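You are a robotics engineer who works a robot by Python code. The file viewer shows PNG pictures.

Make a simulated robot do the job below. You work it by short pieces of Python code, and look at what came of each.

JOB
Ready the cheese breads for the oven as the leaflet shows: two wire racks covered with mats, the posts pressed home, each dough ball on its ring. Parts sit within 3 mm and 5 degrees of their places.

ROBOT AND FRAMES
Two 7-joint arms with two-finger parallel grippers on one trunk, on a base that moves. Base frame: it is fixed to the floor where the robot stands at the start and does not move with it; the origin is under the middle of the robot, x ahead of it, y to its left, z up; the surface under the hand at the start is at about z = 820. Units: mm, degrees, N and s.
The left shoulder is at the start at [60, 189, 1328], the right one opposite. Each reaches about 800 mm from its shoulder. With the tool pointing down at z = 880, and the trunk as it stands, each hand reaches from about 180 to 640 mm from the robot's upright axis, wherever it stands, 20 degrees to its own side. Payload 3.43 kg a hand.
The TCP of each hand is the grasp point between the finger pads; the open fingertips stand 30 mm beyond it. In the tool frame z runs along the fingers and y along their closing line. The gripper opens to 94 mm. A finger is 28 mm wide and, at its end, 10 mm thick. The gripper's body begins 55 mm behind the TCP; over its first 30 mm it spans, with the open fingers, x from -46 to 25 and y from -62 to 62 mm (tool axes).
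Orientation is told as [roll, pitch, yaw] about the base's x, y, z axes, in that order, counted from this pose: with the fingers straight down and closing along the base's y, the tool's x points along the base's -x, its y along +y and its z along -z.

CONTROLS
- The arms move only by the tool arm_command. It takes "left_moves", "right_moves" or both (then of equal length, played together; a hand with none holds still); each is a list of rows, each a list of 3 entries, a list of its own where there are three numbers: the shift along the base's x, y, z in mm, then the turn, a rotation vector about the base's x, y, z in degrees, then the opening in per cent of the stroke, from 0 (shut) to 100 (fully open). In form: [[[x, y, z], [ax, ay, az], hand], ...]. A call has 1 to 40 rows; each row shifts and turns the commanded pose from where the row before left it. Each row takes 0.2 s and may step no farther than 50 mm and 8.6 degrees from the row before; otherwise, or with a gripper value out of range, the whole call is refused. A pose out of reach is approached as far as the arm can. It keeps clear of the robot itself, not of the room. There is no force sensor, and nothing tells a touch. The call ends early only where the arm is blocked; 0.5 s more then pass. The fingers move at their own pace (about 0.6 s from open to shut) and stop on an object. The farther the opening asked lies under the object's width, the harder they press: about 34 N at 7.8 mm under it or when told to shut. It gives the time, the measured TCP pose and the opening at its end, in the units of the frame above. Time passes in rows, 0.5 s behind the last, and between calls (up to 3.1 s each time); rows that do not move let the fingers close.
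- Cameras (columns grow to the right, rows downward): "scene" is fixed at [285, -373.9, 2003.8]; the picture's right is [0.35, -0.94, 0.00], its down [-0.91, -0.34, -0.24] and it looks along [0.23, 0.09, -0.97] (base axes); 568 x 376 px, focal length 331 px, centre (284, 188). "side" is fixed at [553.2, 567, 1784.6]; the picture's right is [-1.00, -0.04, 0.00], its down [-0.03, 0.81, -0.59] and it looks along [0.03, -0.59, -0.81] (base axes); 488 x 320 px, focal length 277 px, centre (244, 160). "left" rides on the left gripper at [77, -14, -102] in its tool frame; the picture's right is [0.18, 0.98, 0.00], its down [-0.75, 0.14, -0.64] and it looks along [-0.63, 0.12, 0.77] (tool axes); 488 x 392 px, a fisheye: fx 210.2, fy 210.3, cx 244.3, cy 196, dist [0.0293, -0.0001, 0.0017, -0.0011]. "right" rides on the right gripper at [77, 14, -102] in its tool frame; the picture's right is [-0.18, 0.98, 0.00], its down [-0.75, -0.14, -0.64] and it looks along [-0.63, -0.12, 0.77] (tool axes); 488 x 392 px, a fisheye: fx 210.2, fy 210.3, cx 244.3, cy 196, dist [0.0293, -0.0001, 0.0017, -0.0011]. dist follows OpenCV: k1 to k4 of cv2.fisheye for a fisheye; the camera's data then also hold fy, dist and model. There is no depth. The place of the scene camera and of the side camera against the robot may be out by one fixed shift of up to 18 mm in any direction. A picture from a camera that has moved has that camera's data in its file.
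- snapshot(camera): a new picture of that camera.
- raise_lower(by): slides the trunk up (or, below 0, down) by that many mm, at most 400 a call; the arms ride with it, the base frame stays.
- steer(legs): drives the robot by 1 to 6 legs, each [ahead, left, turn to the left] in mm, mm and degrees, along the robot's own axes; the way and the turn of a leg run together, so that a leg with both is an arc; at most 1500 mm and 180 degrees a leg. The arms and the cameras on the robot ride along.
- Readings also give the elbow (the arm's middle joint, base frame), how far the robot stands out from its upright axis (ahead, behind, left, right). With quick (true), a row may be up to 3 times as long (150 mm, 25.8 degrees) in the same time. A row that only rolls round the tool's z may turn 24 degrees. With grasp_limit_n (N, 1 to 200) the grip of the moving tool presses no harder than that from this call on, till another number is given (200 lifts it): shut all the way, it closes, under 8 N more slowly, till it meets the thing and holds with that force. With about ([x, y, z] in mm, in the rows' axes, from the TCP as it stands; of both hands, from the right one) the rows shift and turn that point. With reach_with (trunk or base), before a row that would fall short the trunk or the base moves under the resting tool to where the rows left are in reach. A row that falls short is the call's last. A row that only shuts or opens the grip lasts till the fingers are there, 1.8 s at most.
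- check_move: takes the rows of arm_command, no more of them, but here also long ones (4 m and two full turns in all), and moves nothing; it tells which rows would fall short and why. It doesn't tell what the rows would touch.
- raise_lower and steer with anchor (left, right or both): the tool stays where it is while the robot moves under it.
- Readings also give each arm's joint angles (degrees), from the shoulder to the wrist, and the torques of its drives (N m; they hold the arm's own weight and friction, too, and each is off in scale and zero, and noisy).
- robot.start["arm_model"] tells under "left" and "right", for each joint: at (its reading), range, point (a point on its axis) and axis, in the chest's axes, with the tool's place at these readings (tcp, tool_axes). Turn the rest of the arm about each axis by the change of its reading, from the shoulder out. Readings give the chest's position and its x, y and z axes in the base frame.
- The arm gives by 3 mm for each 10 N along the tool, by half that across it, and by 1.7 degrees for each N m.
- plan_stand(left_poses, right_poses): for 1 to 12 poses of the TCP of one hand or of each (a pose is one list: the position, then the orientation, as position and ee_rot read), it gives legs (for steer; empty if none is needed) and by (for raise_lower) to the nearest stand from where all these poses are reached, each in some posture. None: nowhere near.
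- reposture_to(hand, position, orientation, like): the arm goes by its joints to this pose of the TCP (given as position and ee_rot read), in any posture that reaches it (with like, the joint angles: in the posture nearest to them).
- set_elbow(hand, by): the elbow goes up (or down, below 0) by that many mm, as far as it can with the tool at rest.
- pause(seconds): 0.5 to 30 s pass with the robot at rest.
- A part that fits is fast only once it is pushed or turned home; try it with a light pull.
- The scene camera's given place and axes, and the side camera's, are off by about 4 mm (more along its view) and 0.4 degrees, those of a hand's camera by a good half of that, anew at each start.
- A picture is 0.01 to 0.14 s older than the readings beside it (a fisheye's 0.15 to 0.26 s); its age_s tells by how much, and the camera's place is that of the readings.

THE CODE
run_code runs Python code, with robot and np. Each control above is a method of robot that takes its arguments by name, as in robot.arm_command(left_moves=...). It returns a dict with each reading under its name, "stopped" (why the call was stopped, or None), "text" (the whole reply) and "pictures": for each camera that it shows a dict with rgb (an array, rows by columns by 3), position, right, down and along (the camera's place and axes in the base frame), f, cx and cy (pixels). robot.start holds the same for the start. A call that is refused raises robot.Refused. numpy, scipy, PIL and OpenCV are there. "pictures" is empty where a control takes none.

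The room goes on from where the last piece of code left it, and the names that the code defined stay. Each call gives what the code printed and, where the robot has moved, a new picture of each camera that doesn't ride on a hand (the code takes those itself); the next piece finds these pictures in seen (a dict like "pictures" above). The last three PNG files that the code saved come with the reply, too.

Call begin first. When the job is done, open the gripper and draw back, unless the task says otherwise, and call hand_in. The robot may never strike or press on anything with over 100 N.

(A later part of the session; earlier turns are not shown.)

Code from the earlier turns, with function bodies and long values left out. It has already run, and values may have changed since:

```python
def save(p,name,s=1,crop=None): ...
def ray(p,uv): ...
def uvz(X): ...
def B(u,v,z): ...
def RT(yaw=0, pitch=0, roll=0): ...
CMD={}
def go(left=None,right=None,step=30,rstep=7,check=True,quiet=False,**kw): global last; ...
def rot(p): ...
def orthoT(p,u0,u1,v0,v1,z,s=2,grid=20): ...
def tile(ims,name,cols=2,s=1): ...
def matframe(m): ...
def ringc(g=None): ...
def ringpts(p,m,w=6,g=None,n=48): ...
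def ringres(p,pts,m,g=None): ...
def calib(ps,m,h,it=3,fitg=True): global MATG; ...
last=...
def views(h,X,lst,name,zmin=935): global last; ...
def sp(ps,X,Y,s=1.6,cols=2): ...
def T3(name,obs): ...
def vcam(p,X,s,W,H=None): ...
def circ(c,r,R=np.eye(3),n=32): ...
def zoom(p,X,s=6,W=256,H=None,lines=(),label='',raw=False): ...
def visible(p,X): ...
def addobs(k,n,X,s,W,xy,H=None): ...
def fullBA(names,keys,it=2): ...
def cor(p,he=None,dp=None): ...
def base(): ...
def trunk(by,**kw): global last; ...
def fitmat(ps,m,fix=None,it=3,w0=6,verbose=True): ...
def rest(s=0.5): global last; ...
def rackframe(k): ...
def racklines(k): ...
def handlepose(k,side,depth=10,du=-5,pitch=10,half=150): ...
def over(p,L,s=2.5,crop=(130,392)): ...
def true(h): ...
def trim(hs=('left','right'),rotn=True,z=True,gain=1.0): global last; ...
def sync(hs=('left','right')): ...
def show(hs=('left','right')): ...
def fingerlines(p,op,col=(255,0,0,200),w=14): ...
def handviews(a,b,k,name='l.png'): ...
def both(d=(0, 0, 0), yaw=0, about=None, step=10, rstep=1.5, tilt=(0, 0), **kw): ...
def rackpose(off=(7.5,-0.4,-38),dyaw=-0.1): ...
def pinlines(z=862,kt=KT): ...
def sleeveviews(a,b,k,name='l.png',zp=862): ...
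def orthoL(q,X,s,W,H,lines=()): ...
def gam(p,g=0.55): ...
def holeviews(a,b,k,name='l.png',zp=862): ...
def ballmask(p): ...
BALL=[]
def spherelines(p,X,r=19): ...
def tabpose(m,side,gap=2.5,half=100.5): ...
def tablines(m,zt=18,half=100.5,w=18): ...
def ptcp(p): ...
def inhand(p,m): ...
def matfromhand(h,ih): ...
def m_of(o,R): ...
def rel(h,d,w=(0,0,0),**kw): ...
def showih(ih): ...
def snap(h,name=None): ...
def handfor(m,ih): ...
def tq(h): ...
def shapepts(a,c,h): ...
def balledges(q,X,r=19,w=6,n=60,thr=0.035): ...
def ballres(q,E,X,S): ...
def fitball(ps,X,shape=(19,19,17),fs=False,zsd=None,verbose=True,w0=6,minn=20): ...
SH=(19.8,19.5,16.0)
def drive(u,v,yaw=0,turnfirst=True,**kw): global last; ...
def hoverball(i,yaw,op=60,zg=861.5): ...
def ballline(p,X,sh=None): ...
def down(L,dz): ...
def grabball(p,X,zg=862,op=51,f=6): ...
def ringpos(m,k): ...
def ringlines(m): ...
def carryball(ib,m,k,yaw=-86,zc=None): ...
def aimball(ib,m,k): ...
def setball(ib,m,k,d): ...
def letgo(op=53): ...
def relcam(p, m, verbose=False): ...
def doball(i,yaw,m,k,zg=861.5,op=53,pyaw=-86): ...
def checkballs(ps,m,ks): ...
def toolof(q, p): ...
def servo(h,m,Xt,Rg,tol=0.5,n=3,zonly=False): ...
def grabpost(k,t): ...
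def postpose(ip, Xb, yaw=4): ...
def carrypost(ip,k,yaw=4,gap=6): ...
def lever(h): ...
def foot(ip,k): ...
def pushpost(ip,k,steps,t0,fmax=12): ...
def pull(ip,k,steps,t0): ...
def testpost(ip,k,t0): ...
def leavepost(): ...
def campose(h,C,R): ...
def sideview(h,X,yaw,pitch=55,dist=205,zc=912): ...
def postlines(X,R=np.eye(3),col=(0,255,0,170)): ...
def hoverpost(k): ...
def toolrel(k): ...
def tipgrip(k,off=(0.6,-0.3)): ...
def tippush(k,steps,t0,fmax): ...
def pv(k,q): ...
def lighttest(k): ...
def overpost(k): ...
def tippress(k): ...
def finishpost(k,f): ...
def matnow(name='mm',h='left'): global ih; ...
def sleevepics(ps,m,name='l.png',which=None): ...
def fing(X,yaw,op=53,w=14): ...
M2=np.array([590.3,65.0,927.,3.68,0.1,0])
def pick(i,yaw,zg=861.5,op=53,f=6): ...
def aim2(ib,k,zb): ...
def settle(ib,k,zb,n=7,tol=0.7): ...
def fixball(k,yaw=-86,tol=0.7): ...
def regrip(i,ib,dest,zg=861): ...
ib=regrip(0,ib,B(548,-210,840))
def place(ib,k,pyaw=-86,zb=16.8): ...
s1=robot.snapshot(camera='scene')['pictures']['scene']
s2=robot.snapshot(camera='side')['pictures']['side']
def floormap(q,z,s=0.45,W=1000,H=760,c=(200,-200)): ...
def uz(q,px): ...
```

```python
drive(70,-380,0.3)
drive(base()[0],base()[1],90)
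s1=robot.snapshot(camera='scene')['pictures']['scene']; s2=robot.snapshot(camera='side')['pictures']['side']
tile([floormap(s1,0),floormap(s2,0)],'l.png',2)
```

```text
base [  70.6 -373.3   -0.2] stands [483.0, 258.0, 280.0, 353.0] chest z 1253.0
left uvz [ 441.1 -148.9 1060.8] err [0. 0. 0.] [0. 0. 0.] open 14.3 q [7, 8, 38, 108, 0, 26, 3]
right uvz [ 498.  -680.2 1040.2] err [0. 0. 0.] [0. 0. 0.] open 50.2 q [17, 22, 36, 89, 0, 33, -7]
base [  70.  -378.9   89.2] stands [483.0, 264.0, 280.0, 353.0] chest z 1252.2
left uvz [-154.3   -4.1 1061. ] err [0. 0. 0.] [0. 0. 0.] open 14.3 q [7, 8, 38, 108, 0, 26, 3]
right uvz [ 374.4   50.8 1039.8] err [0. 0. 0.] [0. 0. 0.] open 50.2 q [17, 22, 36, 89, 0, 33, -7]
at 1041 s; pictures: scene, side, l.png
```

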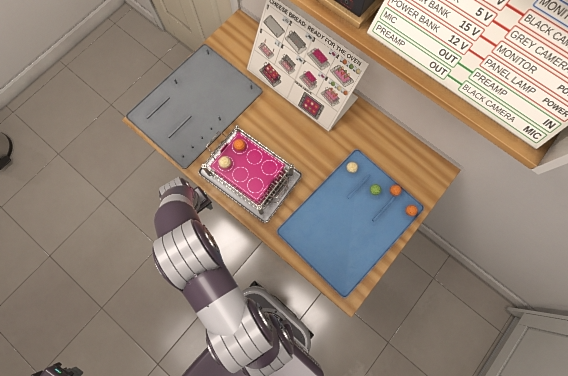

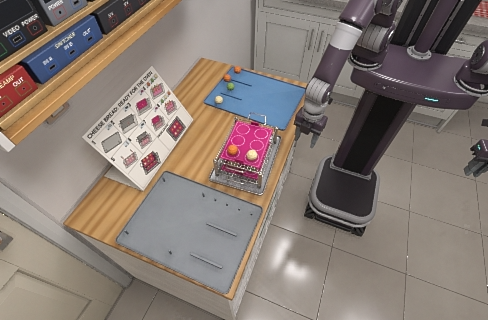

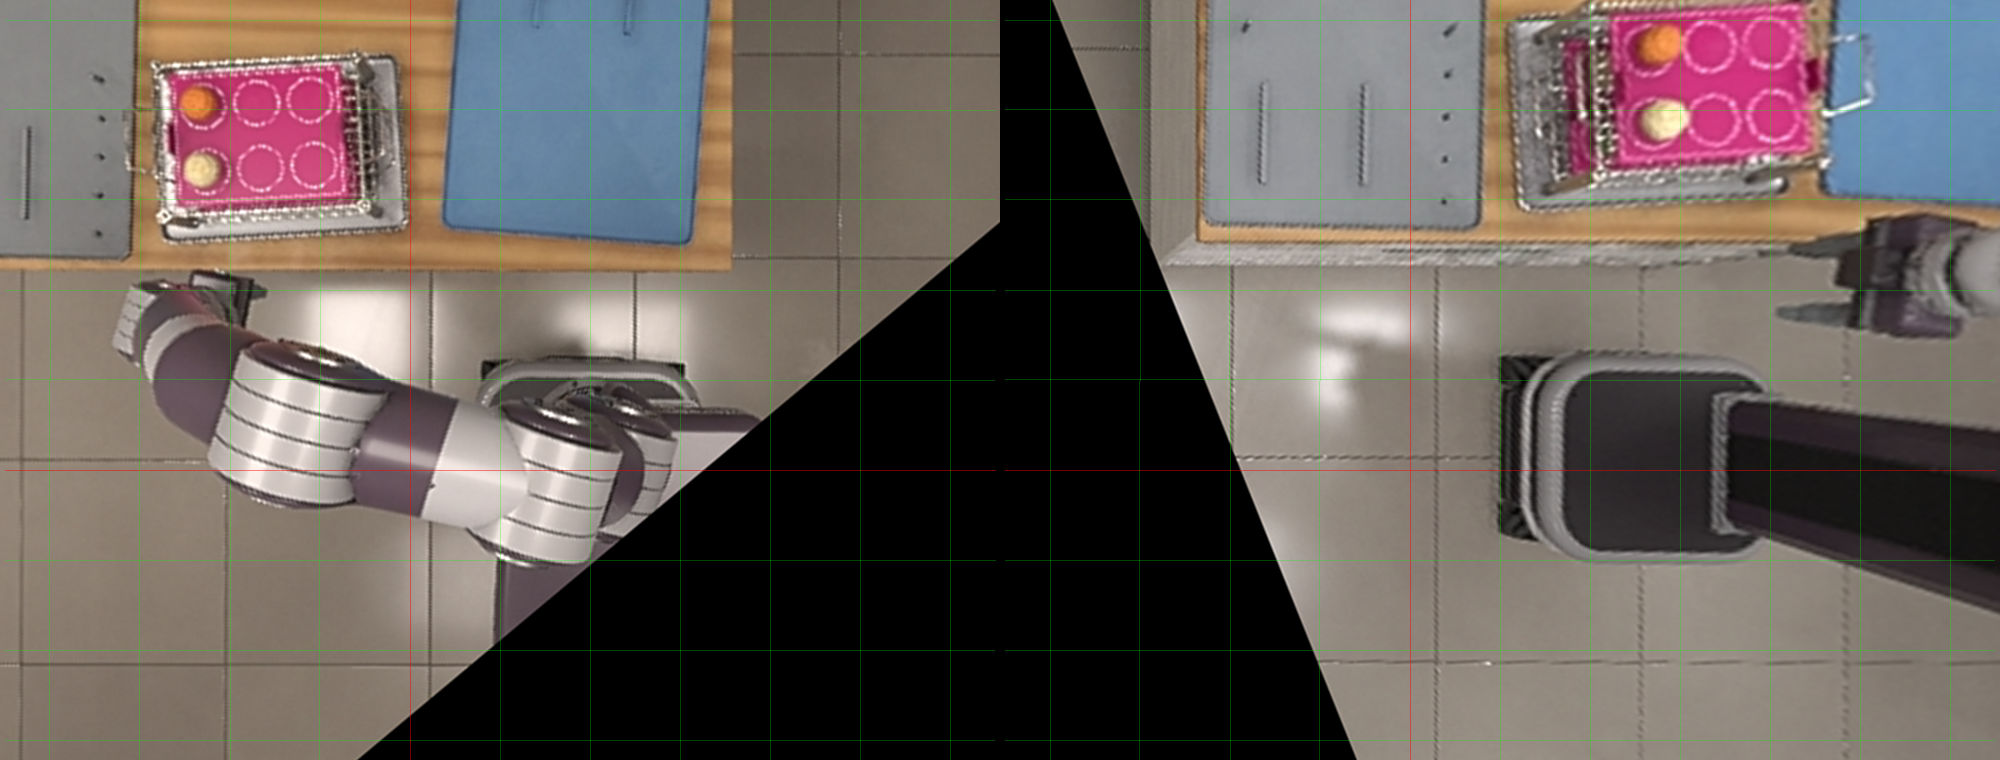

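```python
drive(190,-380,base()[2])
W1=B(690,-110,1018); W2=B(760,-235,935)
go(right=(B(600,0,1035),RT(70,0)),quiet=True); rest(); p=snap('right','s0'); m=fitmat([p],M2,fix=[10,10,5,2,1,1])
go(right=(W1,RT(35,0)),quiet=True); go(right=(W2,RT(10,0)))
ps=[]
for i,(u,v,y) in enumerate(((850,-250,0),(860,-340,0),(865,-430,-10))):
    go(right=(B(u,v,925),RT(y,0)),quiet=True); rest(); ps.append(snap('right','f%d'%i))
show(['right']); print(last['right_elbow'] if 'right_elbow' in last else [k for k in last])
for i in (8,9,10,11):
    x=fitball(ps,BALL[i][1],SH,zsd=0.5,w0=8)
    if x is not None: BALL[i]=(BALL[i][0],x[:3]*[1,1,0]+[0,0,840])
tile([orthoL(cor(ps[0]),B(845,-260,832),4,800,600,lines=fing(BALL[11][1],-3)+fing(BALL[10][1],-3)),orthoL(cor(ps[2]),B(850,-420,832),4,800,600,lines=fing(BALL[9][1],-3)+fing(BALL[8][1],-3))],'l.png',2)
```

```text
base [ 189.3 -378.5   89.3] stands [483.0, 264.0, 280.0, 354.0] chest z 1251.9
left uvz [ -32.6   -3.8 1061.2] err [0. 0. 0.] [0. 0. 0.] open 14.3 q [7, 8, 38, 108, 0, 26, 3]
right uvz [ 496.2   50.2 1039.4] err [0. 0. 0.] [0. 0. 0.] open 50.2 q [17, 22, 36, 89, 0, 33, -7]
mat [591.01  64.58 926.79   3.61  -0.17   0.11] n [208] rms 0.21
right uvz [ 762.  -233.1  936.5] err [2.  1.9 1.5] [-0.   0.2  0.2] open 50.2 q [77, 37, 40, 81, 0, 22, 2]
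right uvz [ 866.4 -431.2  925.2] err [ 1.4 -1.2  0.2] [-0.1  0.   0.1] open 50.2 q [102, 59, 25, 56, 0, 40, -3]
[503.5, -585.9, 1317.1]
ball [ 858.7 -467.9  839.8] [19.8 19.5 16. ] views 3 pts 138 mad 0.35
ball [ 882.4 -381.   839.9] [19.8 19.5 16. ] views 3 pts 128 mad 0.35
ball [ 837.5 -324.6  839.3] [19.8 19.5 16. ] views 3 pts 180 mad 0.34
ball [ 851.2 -208.9  840. ] [19.8 19.5 16. ] views 3 pts 151 mad 0.57
at 1054 s; pictures: scene, side, l.png
```

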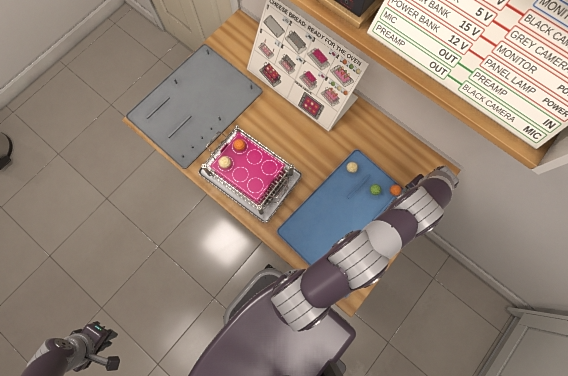

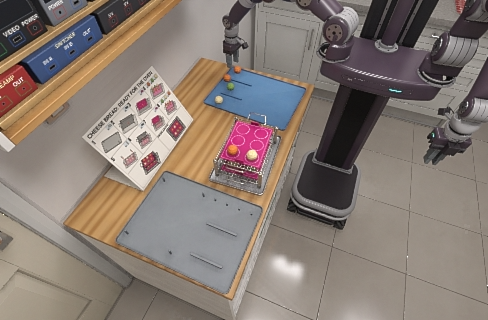

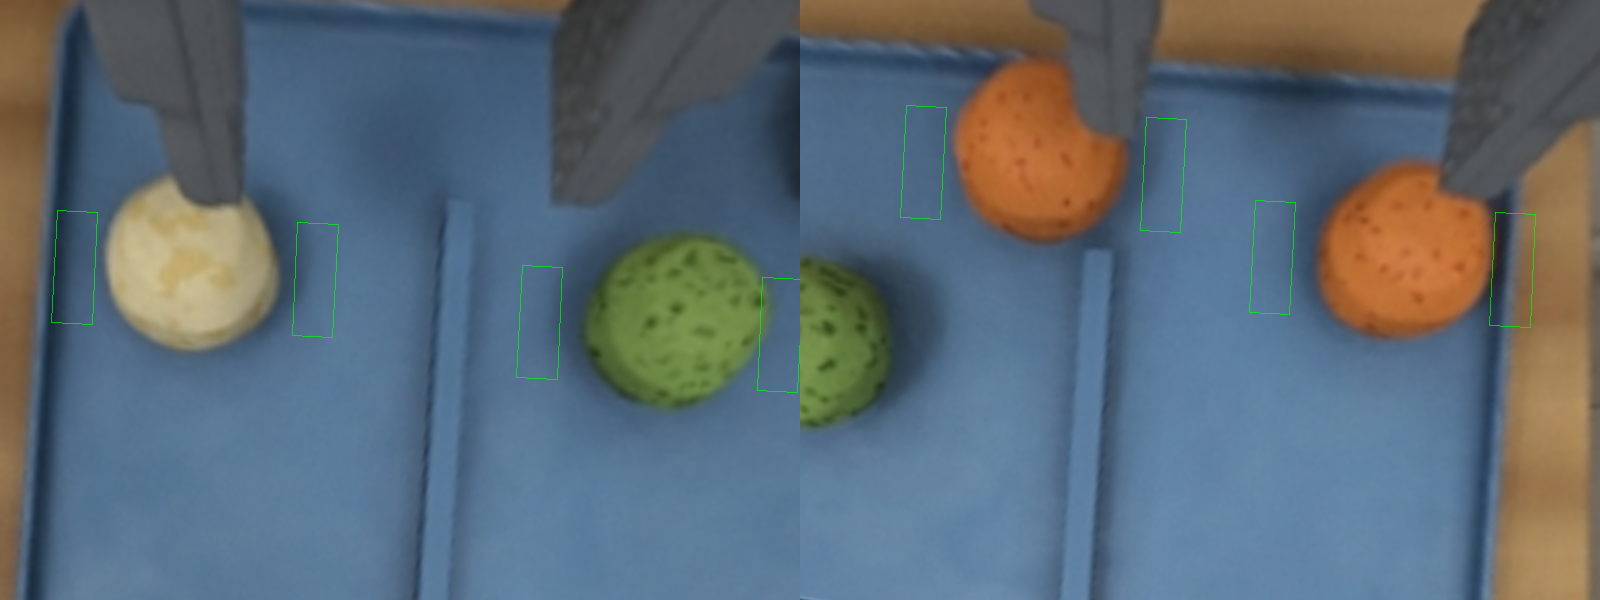

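```python
def pickfar(i,yaw,zg=860.5,op=53,f=6):
    if CMD['right'][0][2]>990:
        go(right=(CMD['right'][0]*[1,1,0]+[0,0,1020],None),quiet=True)
        y0=(yaw+94)/2
        go(right=(W1,RT((y0+94)/2,0)),quiet=True,rstep=8); go(right=(W2,RT(y0,0)),quiet=True,rstep=8)
    X=BALL[i][1]; R=RT(yaw,0)
    go(right=(X*[1,1,0]+[0,0,925],R),quiet=True,rstep=8)
    go(right=(X*[1,1,0]+[0,0,zg+42],R),quiet=True,step=20); trim(['right']); rest()
    p=snap('right','hb%d'%i); X=fitball([p],X,SH,zsd=0.05)[:3]
    assert np.linalg.norm(X-BALL[i][1])<6
    X=(X+BALL[i][1]*1.0)/2+ (ptcp(p)-true('right')[0])*[.25,.25,0]
    ib=grabball(p,X,zg,op,f)
    assert 35<last['right_opening']<42 and abs(ib[0])<6
    return ib
def placefar(ib,k,yaw):
    go(right=(CMD['right'][0]*[1,1,0]+[0,0,925],None),quiet=True,step=15)
    y0=(yaw+94)/2
    go(right=(W2,RT(y0,0)),quiet=True,step=25); go(right=(W1,RT((y0+94)/2,0)),quiet=True,step=25)
    place(ib,k,94)
ib=pickfar(11,87)
```

```text
right uvz [ 850.8 -208.8  903.1] err [-0.4  0.1  0.6] [ 0.1 -0.1 -0. ] open 50.2 q [76, 59, 27, 58, 0, 35, -74]
ball [ 850.9 -209.2  840. ] [19.8 19.5 16. ] views 1 pts 60 mad 0.24
right uvz [ 851.7 -208.   860.1] err [ 0.3 -0.2  0.1] [ 0.1 -0.1 -0. ] open 50.2 q [76, 67, 26, 53, 0, 34, -74]
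ball [ 850.7 -209.5  839.7] [19.8 19.5 16. ] views 1 pts 59 mad 0.24
before [-2.1  0.6 19.8]
right uvz [ 851.8 -208.3  859.7] err [ 0.4 -0.5 -0.3] [0.  0.1 0. ] open 39.5 q [76, 67, 26, 52, 0, 34, -74]
right uvz [ 851.8 -208.3  859.7] err [ 0.4 -0.5 -0.3] [0.  0.1 0. ] open 39.5 q [76, 67, 26, 52, 0, 34, -74]
right uvz [ 852.2 -208.5  881.3] err [ 0.9 -0.6  1.3] [0.  0.1 0. ] open 39.5 q [76, 64, 26, 55, 0, 35, -74]
ball [ 853.  -209.8  861.2] [19.8 19.5 16. ] views 1 pts 24 mad 0.18
in hand [-2.2 -0.8 19.4]
at 1064 s; pictures: scene, side, g.png
```

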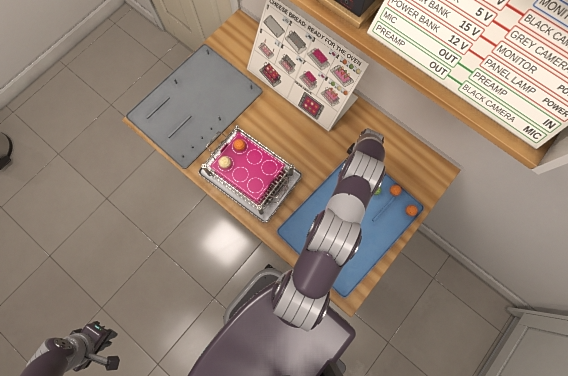

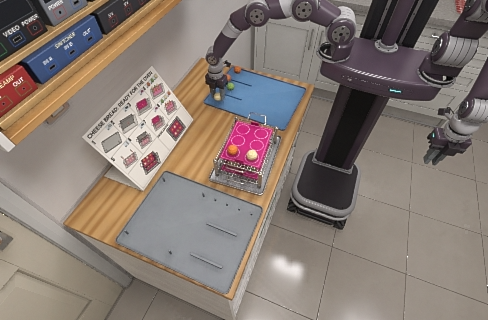

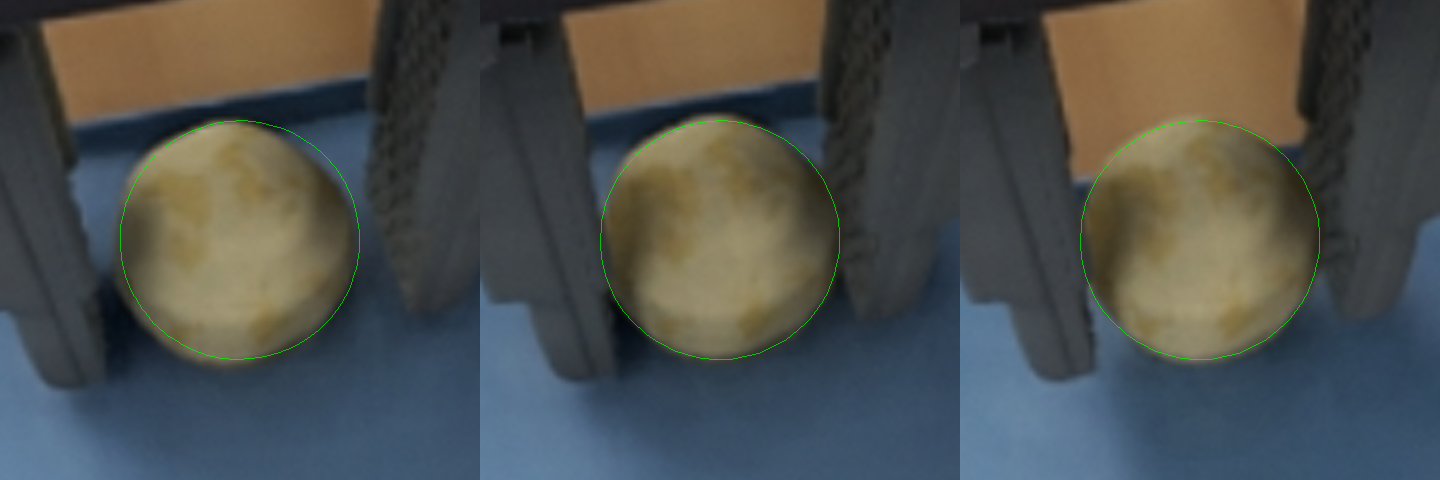

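```python
placefar(ib,1,87)
```

```text
ring - ball [ -0.4   0.9 -14.4] mat [591.4  65.  926.4   3.5   0.    0.1]
in hand now [-2.1 -0.7 19.4]
  ring - ball [ 0.6  0.1 -1.3]
  ring - ball [-0.   0.5  0. ]
right uvz [629.1  67.4 963.2] err [0.4 1.2 0.2] [-0.1 -0.2  0. ] open 49.9 q [32, 45, 30, 70, 0, 35, -37]
ring 1 ball off [-0.1 -0.7  0. ]
right uvz [ 629.    65.3 1008.1] err [ 0.3 -0.9  0.1] [-0.1 -0.2  0. ] open 49.9 q [32, 39, 29, 73, 0, 39, -37]
at 1078 s; pictures: scene, side, l.png
```

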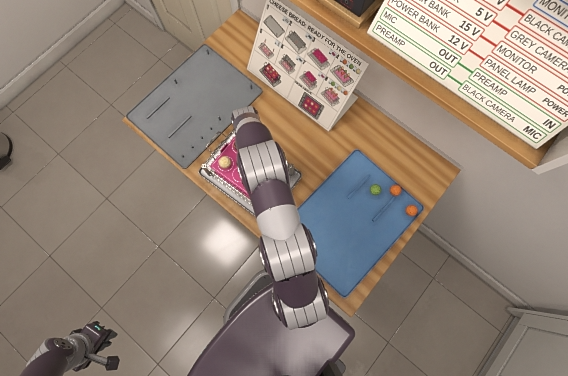

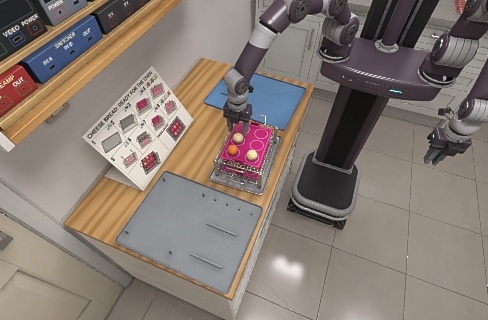

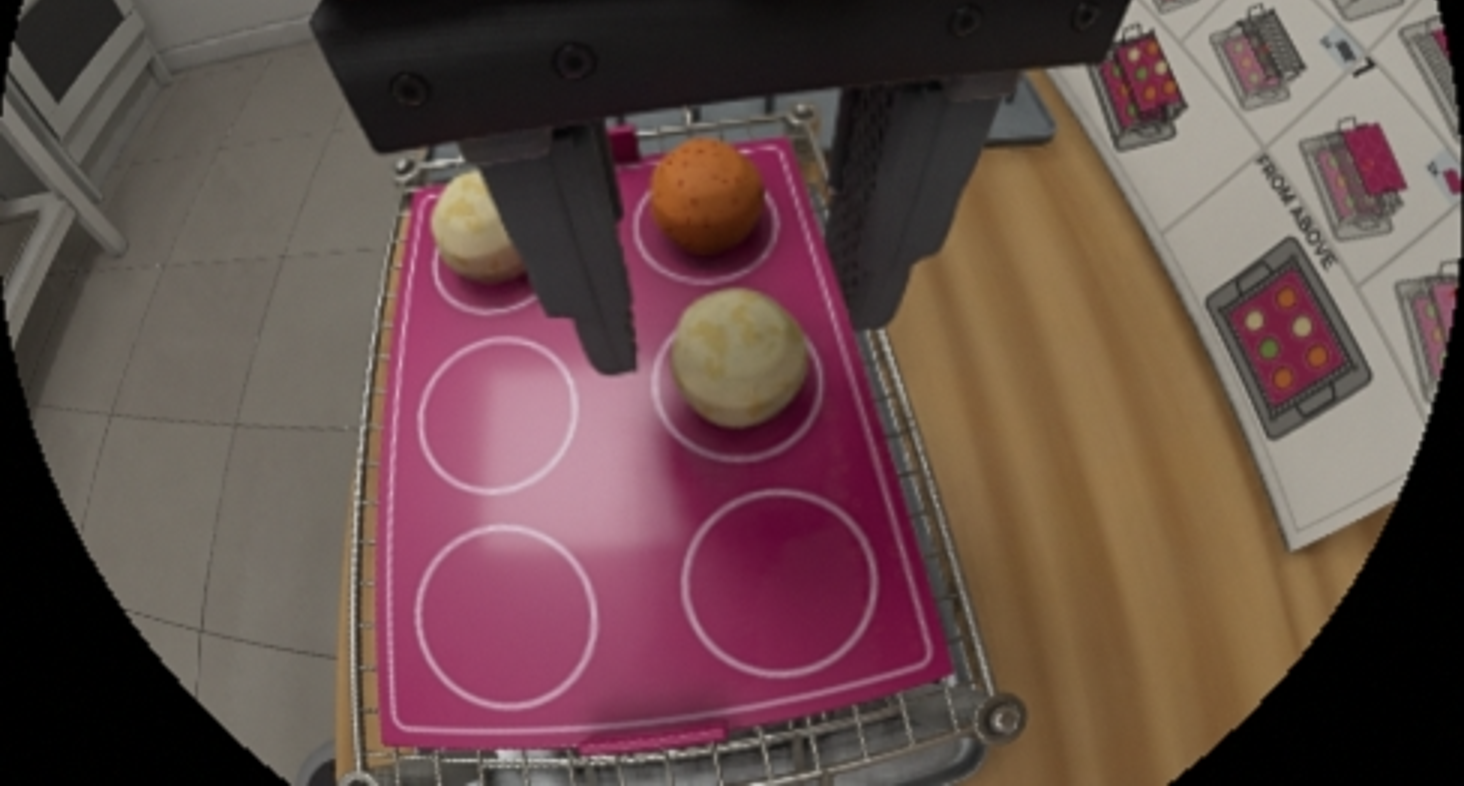

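```python
ib=pickfar(10,-3)
```

```text
right uvz [ 839.5 -324.8  903.7] err [ 2.  -0.3  1.2] [-0.2  0.1 -0.1] open 49.9 q [90, 54, 31, 64, 0, 31, 3]
ball [ 836.6 -324.1  840. ] [19.8 19.5 16. ] views 1 pts 60 mad 0.26
right uvz [ 837.3 -324.8  859.6] err [ 1.8 -1.3 -0. ] [-0.2  0.  -0.1] open 49.9 q [90, 62, 31, 60, 0, 28, 3]
ball [ 837.5 -324.1  840. ] [19.8 19.5 16. ] views 1 pts 59 mad 0.21
before [ 0.6  0.8 19.6]
right uvz [ 837.5 -325.   859.9] err [ 1.9 -1.4  0.3] [ 0.   0.1 -0.1] open 38.5 q [90, 62, 30, 60, 0, 28, 2]
right uvz [ 837.4 -324.9  859.9] err [ 1.8 -1.4  0.3] [ 0.   0.1 -0.1] open 38.5 q [90, 62, 30, 60, 0, 28, 2]
right uvz [ 838.2 -324.1  879.3] err [ 2.6 -0.6 -0.3] [ 0.   0.1 -0.1] open 38.5 q [90, 58, 31, 62, 0, 29, 2]
ball [ 836.2 -326.4  859.3] [19.8 19.5 16. ] views 1 pts 39 mad 0.21
in hand [ 1.4 -0.8 19.8]
at 1093 s; pictures: scene, side, g.png
```

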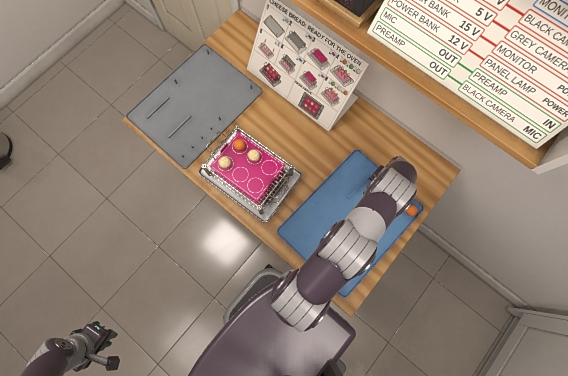

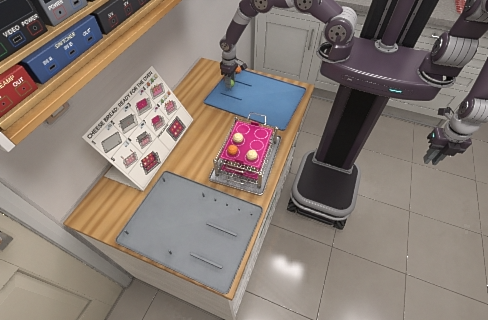

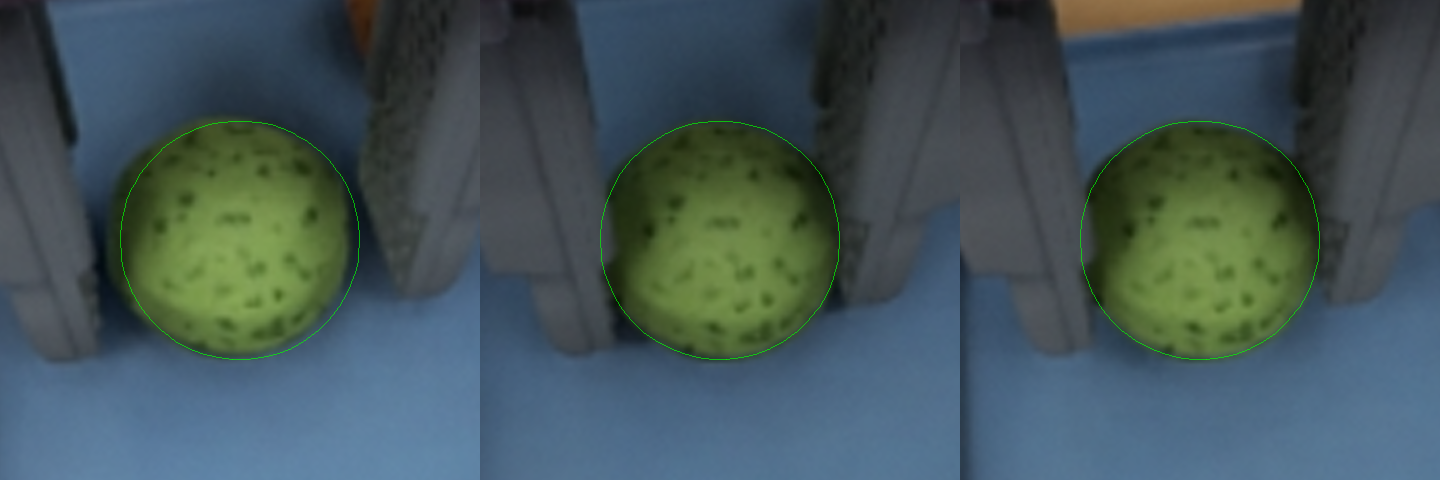

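```python
placefar(ib,4,-3)
```

```text
ring - ball [ -1.    5.  -13.5] mat [592.7  65.1 927.5   3.5   0.1  -0. ]
in hand now [ 1.5 -0.6 19.8]
  ring - ball [ 1.  -1.  -2.2]
  ring - ball [ 0.9 -0.8 -0.4]
  ring - ball [ 0.1  0.  -0.2]
right uvz [551.   65.7 963.5] err [ 0.1 -1.7  0.3] [-0.1 -0.1  0.1] open 50.1 q [23, 38, 35, 79, 0, 28, -28]
ring 4 ball off [-0.  0.  0.]
right uvz [ 549.6   65.  1008.6] err [-1.2 -2.5  0.4] [-0.1 -0.  -0. ] open 50.1 q [23, 32, 33, 82, 0, 33, -28]
at 1109 s; pictures: scene, side, l.png
```

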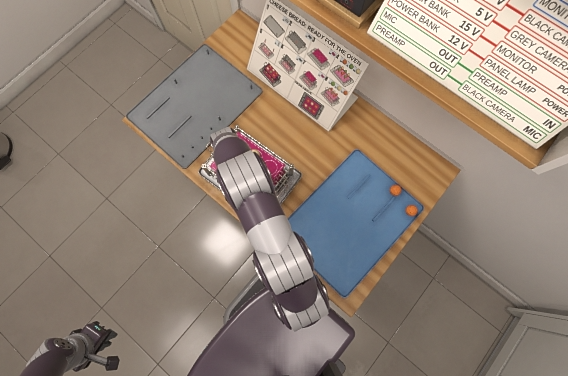

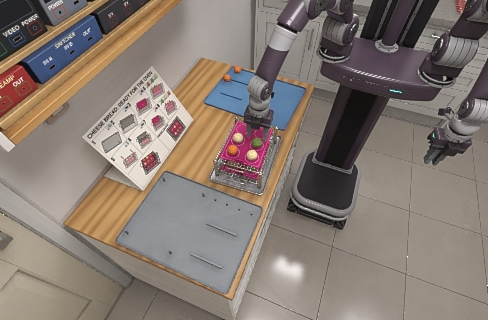

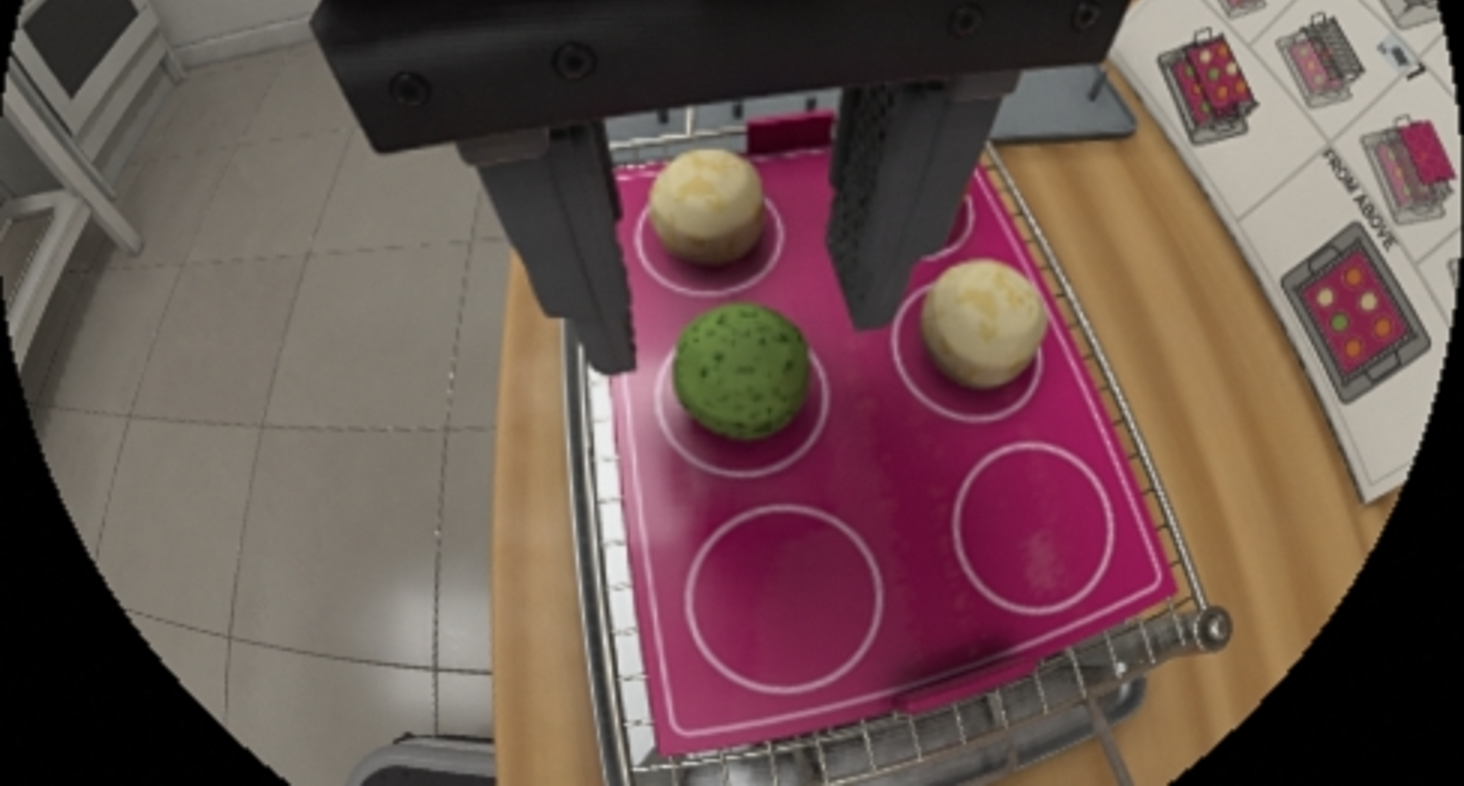

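```python
ib=pickfar(9,-3)
```

```text
right uvz [ 882.4 -381.1  902.6] err [ 0.  -0.2  0.1] [0.1 0.3 0.1] open 50.1 q [96, 65, 22, 52, 0, 41, -4]
ball [ 881.5 -381.   840. ] [19.8 19.5 16. ] views 1 pts 51 mad 0.22
right uvz [ 880.2 -378.5  862.6] err [-1.5  2.3  2.2] [ 0.2 -0.3  0.1] open 50.1 q [96, 72, 22, 48, 0, 38, -4]
ball [ 881.6 -381.7  840.2] [19.8 19.5 16. ] views 1 pts 47 mad 0.22
before [-0.5 -0.6 22.9]
right uvz [ 880.9 -379.5  863.6] err [-0.8  1.3  3.2] [0.  0.  0.1] open 39.0 q [96, 72, 21, 48, 0, 39, -4]
right uvz [ 880.9 -379.5  863.6] err [-0.8  1.3  3.2] [ 0.1 -0.   0.1] open 39.0 q [96, 72, 21, 48, 0, 39, -4]
right uvz [ 881.1 -378.5  881.4] err [-0.6  2.3  1. ] [0.  0.  0.1] open 39.0 q [96, 68, 22, 50, 0, 39, -4]
ball [ 882.4 -379.4  858.8] [19.8 19.5 16. ] views 1 pts 22 mad 0.19
in hand [-0.2 -0.3 23. ]
at 1124 s; pictures: scene, side, g.png
```

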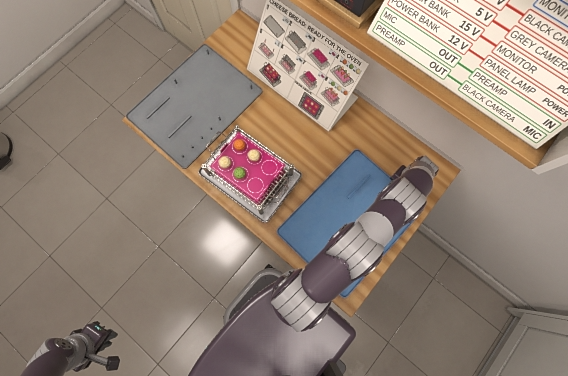

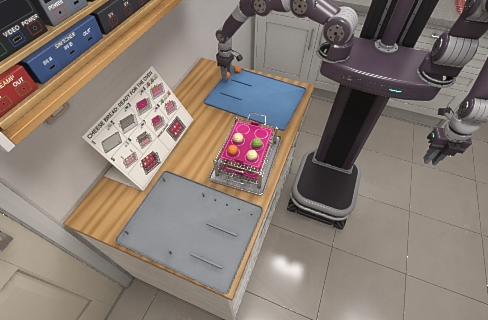

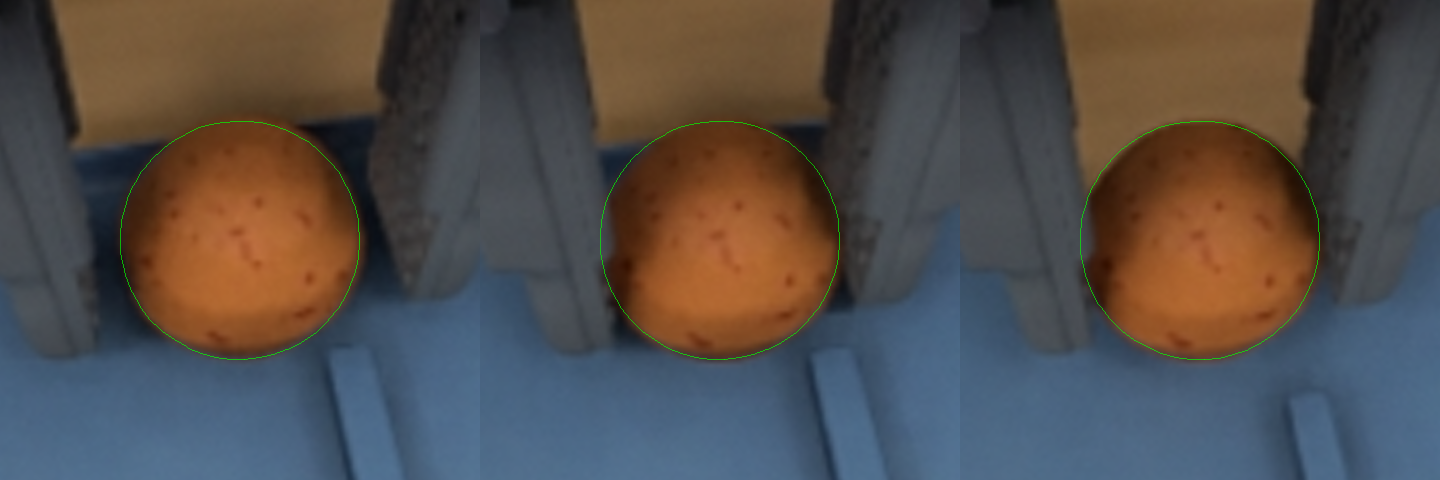

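```python
def placefar2(ib,k,yaw):
    go(right=(CMD['right'][0]*[1,1,0]+[0,0,925],None),quiet=True,step=15)
    y0=(yaw-86)/2
    go(right=(W2,RT(y0,0)),quiet=True,step=22); go(right=(W1,RT((y0-86)/2,0)),quiet=True,step=22)
    place(ib,k,-86)
placefar2(ib,2,-3)
```

```text
ring - ball [  0.9  -2.2 -14.6] mat [590.8  64.8 926.4   3.5  -0.2   0.2]
in hand now [-0.2 -0.5 23. ]
  ring - ball [ 0.3 -0.2 -3.2]
  ring - ball [ 0.4  0.9 -0.2]
  ring - ball [-0.1  0.1 -0.1]
right uvz [633.2   4.2 967.4] err [-2.   1.9  2.9] [-0.4  0.2  0.2] open 49.9 q [38, 36, 35, 81, 0, 28, 138]
ring 2 ball off [-0.2 -0.3 -0. ]
right uvz [ 632.3    5.1 1012.7] err [-2.8  2.9  3.2] [-0.4  0.1  0.2] open 49.9 q [37, 30, 34, 84, 0, 32, 138]
at 1139 s; pictures: scene, side, l.png
```

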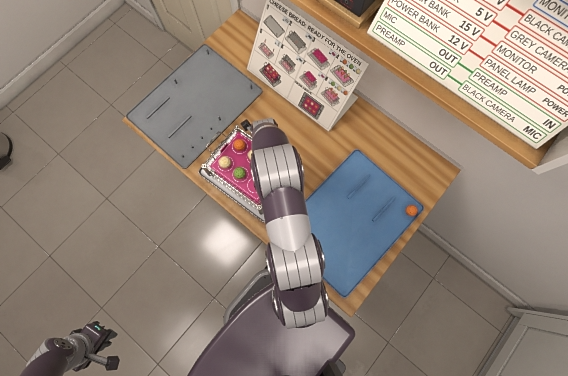

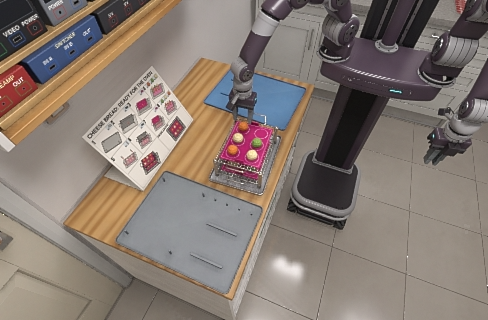

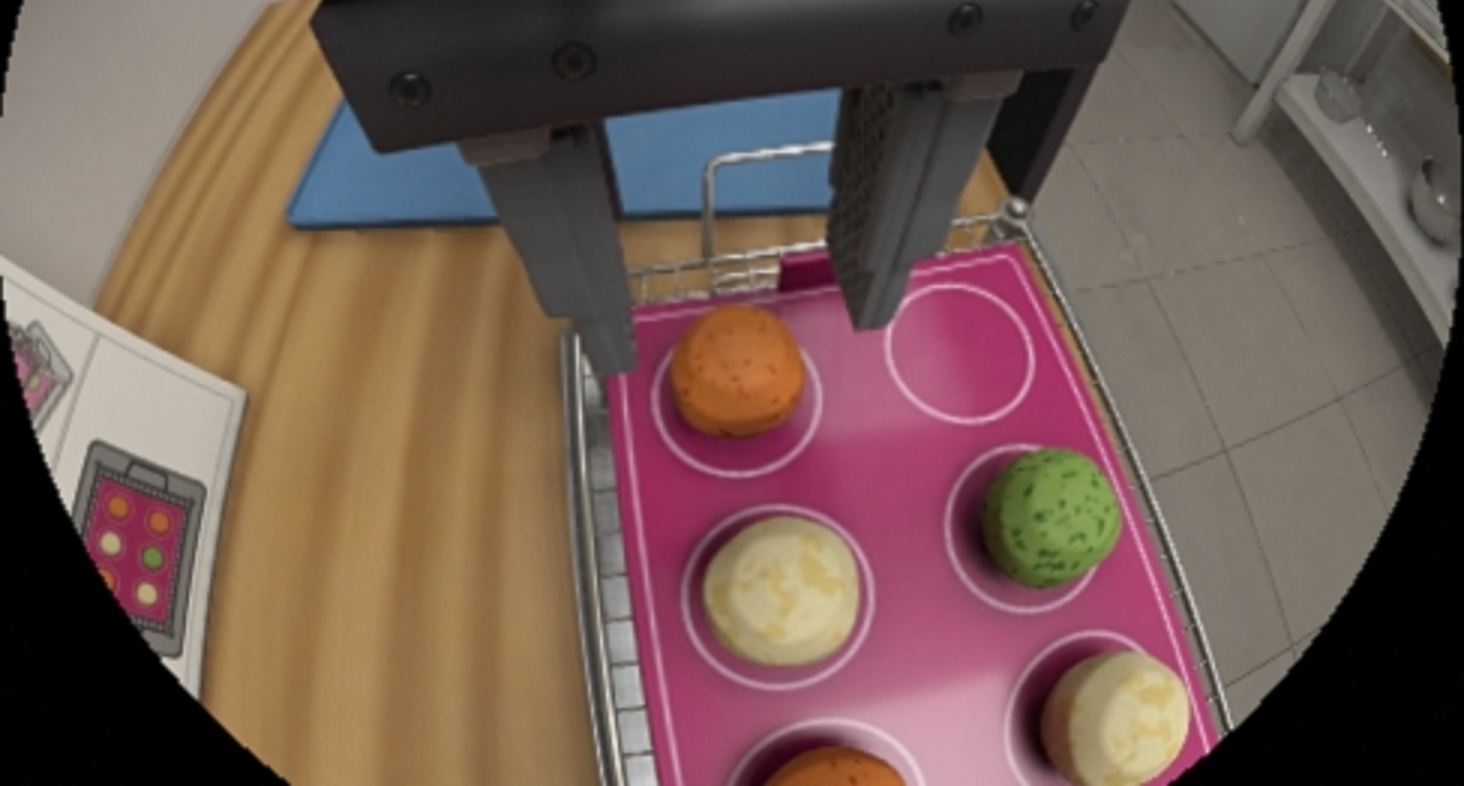

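```python
go(right=(CMD['right'][0]*[1,1,0]+[0,0,1020],None),quiet=True)
go(right=(W1,RT(-88,0)),quiet=True); go(right=(W2,RT(-90,0)),quiet=True)
X=BALL[8][1]; go(right=(X*[1,1,0]+[0,0,925],RT(-93,0)),quiet=True); go(right=(X*[1,1,0]+B(0,-40,905),RT(-93,0)),quiet=True); rest()
p=snap('right','h8'); x=fitball([p],X,SH,zsd=0.05); show(['right'])
save(orthoL(cor(p),x[:3]*[1,1,0]+[0,0,833],7,900,800,lines=fing(x[:3],-93,53)+[(l,(255,0,0,200)) for l in fing(x[:3],-80,53)]),'l.png')
```

```text
ball [ 858. -468.  840.] [19.8 19.5 16. ] views 1 pts 60 mad 0.18
right uvz [ 859.  -507.1  906.4] err [0.3 0.8 1.4] [-0.3  0.  -0. ] open 49.9 q [111, 66, 21, 51, 0, 42, 72]
at 1147 s; pictures: scene, side, l.png
```

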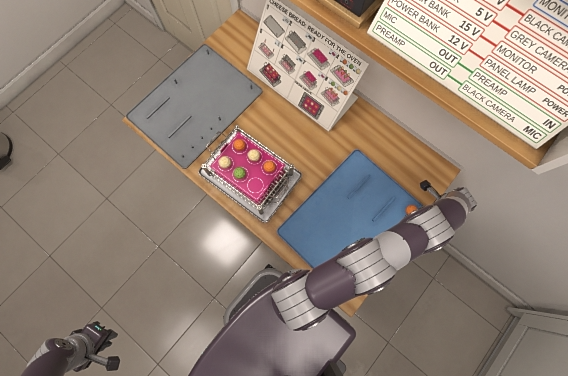

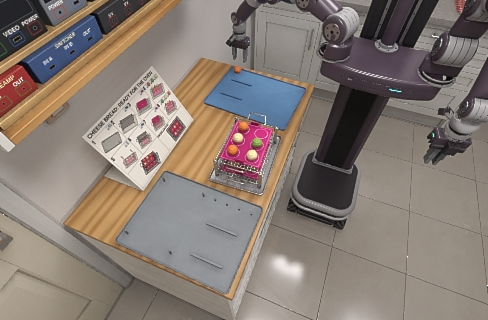

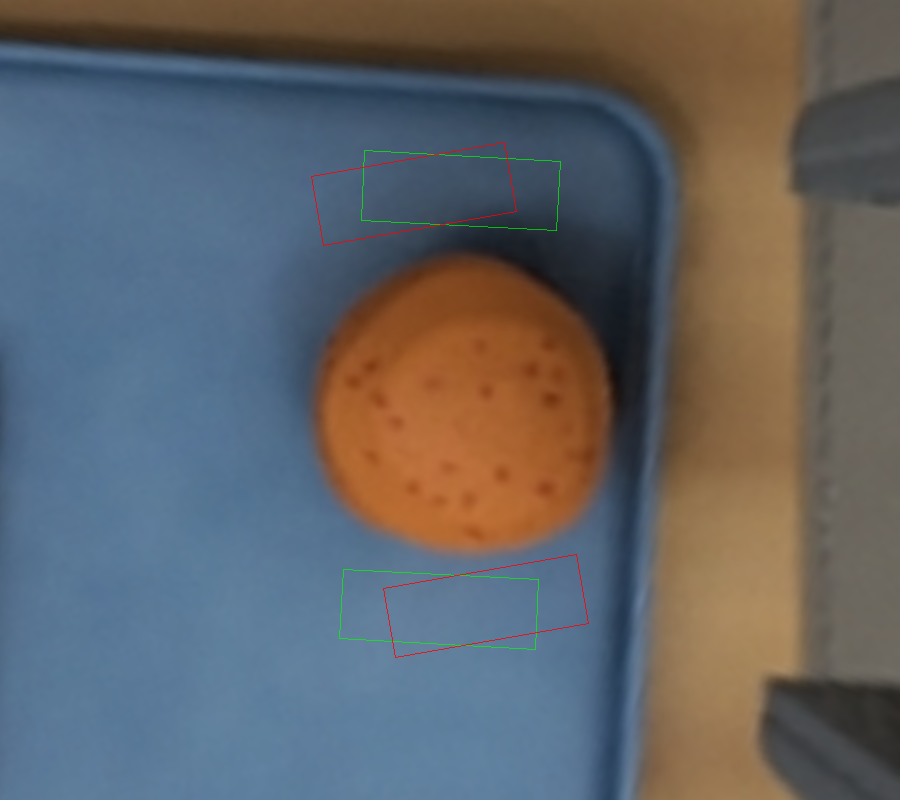

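```python
BALL[8]=('O',(BALL[8][1]+x[:3])/2)
ib=pickfar(8,-93)
```

```text
right uvz [ 858.1 -468.1  902.1] err [-0.2 -0.2 -0.4] [-0.  -0.1  0.1] open 49.9 q [107, 63, 24, 55, 0, 38, 75]
ball [ 858.6 -466.6  840. ] [19.8 19.5 16. ] views 1 pts 57 mad 0.27
right uvz [ 858.8 -467.6  860. ] err [ 0.3 -0.3 -0.4] [-0.  -0.3 -0. ] open 49.9 q [107, 71, 22, 49, 0, 37, 76]
ball [ 859.  -467.   840.6] [19.8 19.5 16. ] views 1 pts 45 mad 0.21
before [ 1.2 -1.1 20.6]
right uvz [ 858.5 -467.7  859.9] err [ 0.  -0.4 -0.5] [-0.  -0.1  0. ] open 39.4 q [107, 71, 22, 49, 0, 37, 76]
right uvz [ 858.5 -467.7  859.9] err [ 0.  -0.4 -0.5] [-0.  -0.1  0. ] open 39.4 q [107, 71, 22, 49, 0, 37, 76]
right uvz [ 858.7 -467.2  881.4] err [0.3 0.1 1. ] [-0.  -0.1  0. ] open 39.4 q [107, 67, 23, 52, 0, 38, 76]
ball [ 858.5 -466.5  860.6] [19.8 19.5 16. ] views 1 pts 21 mad 0.41
in hand [ 1.3 -1.  20.5]
at 1155 s; pictures: scene, side, g.png
```

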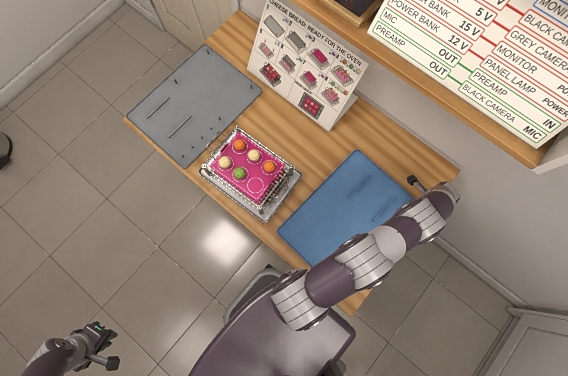

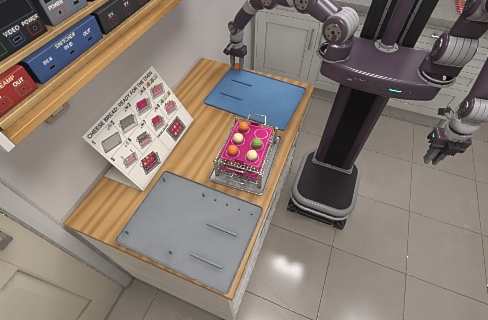

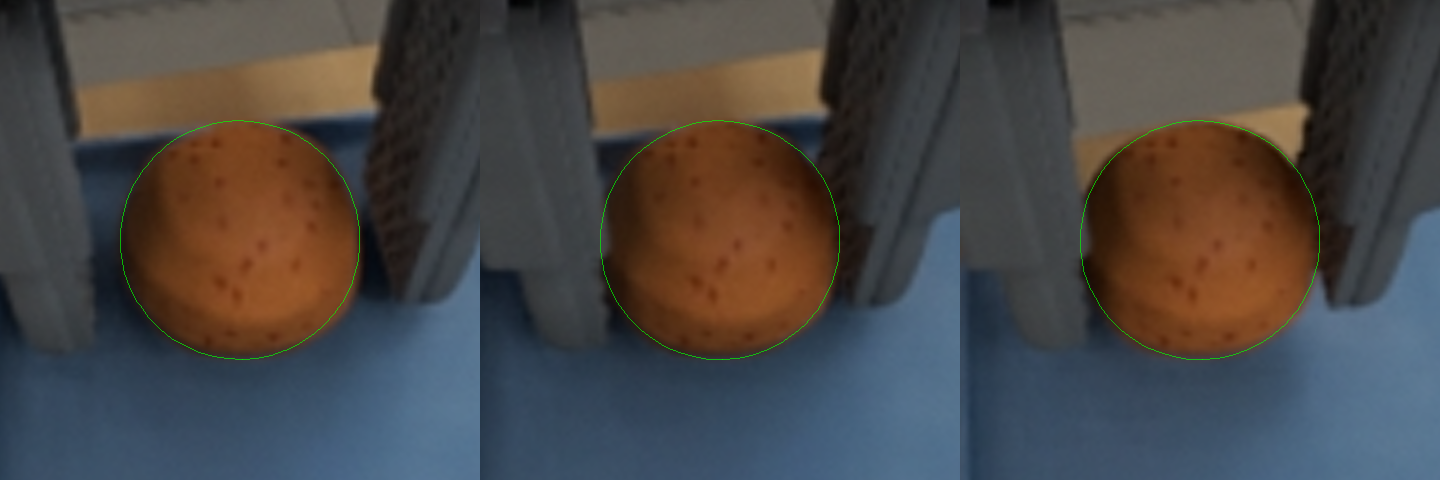

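```python
placefar2(ib,5,-93)
```

```text
ring - ball [ -2.2   0.2 -11.2] mat [590.7  65.9 927.6   3.6   0.1   0. ]
in hand now [ 1.1 -1.2 20.5]
  ring - ball [ 0.3 -1.2 -4.9]
  ring - ball [ 0.7 -0.  -0.4]
  ring - ball [0.6 0.2 0. ]
right uvz [554.6  -1.7 962.8] err [-0.4  1.6 -1.2] [ 0.  -0.1 -0.2] open 49.5 q [28, 28, 42, 90, 0, 20, 148]
ring 5 ball off [-0.1 -0.2 -0. ]
right uvz [ 553.9   -2.5 1007.8] err [-1.1  0.8 -1.2] [ 0.  -0.2 -0.2] open 49.5 q [28, 22, 39, 94, 0, 25, 148]
at 1172 s; pictures: scene, side, l.png
```

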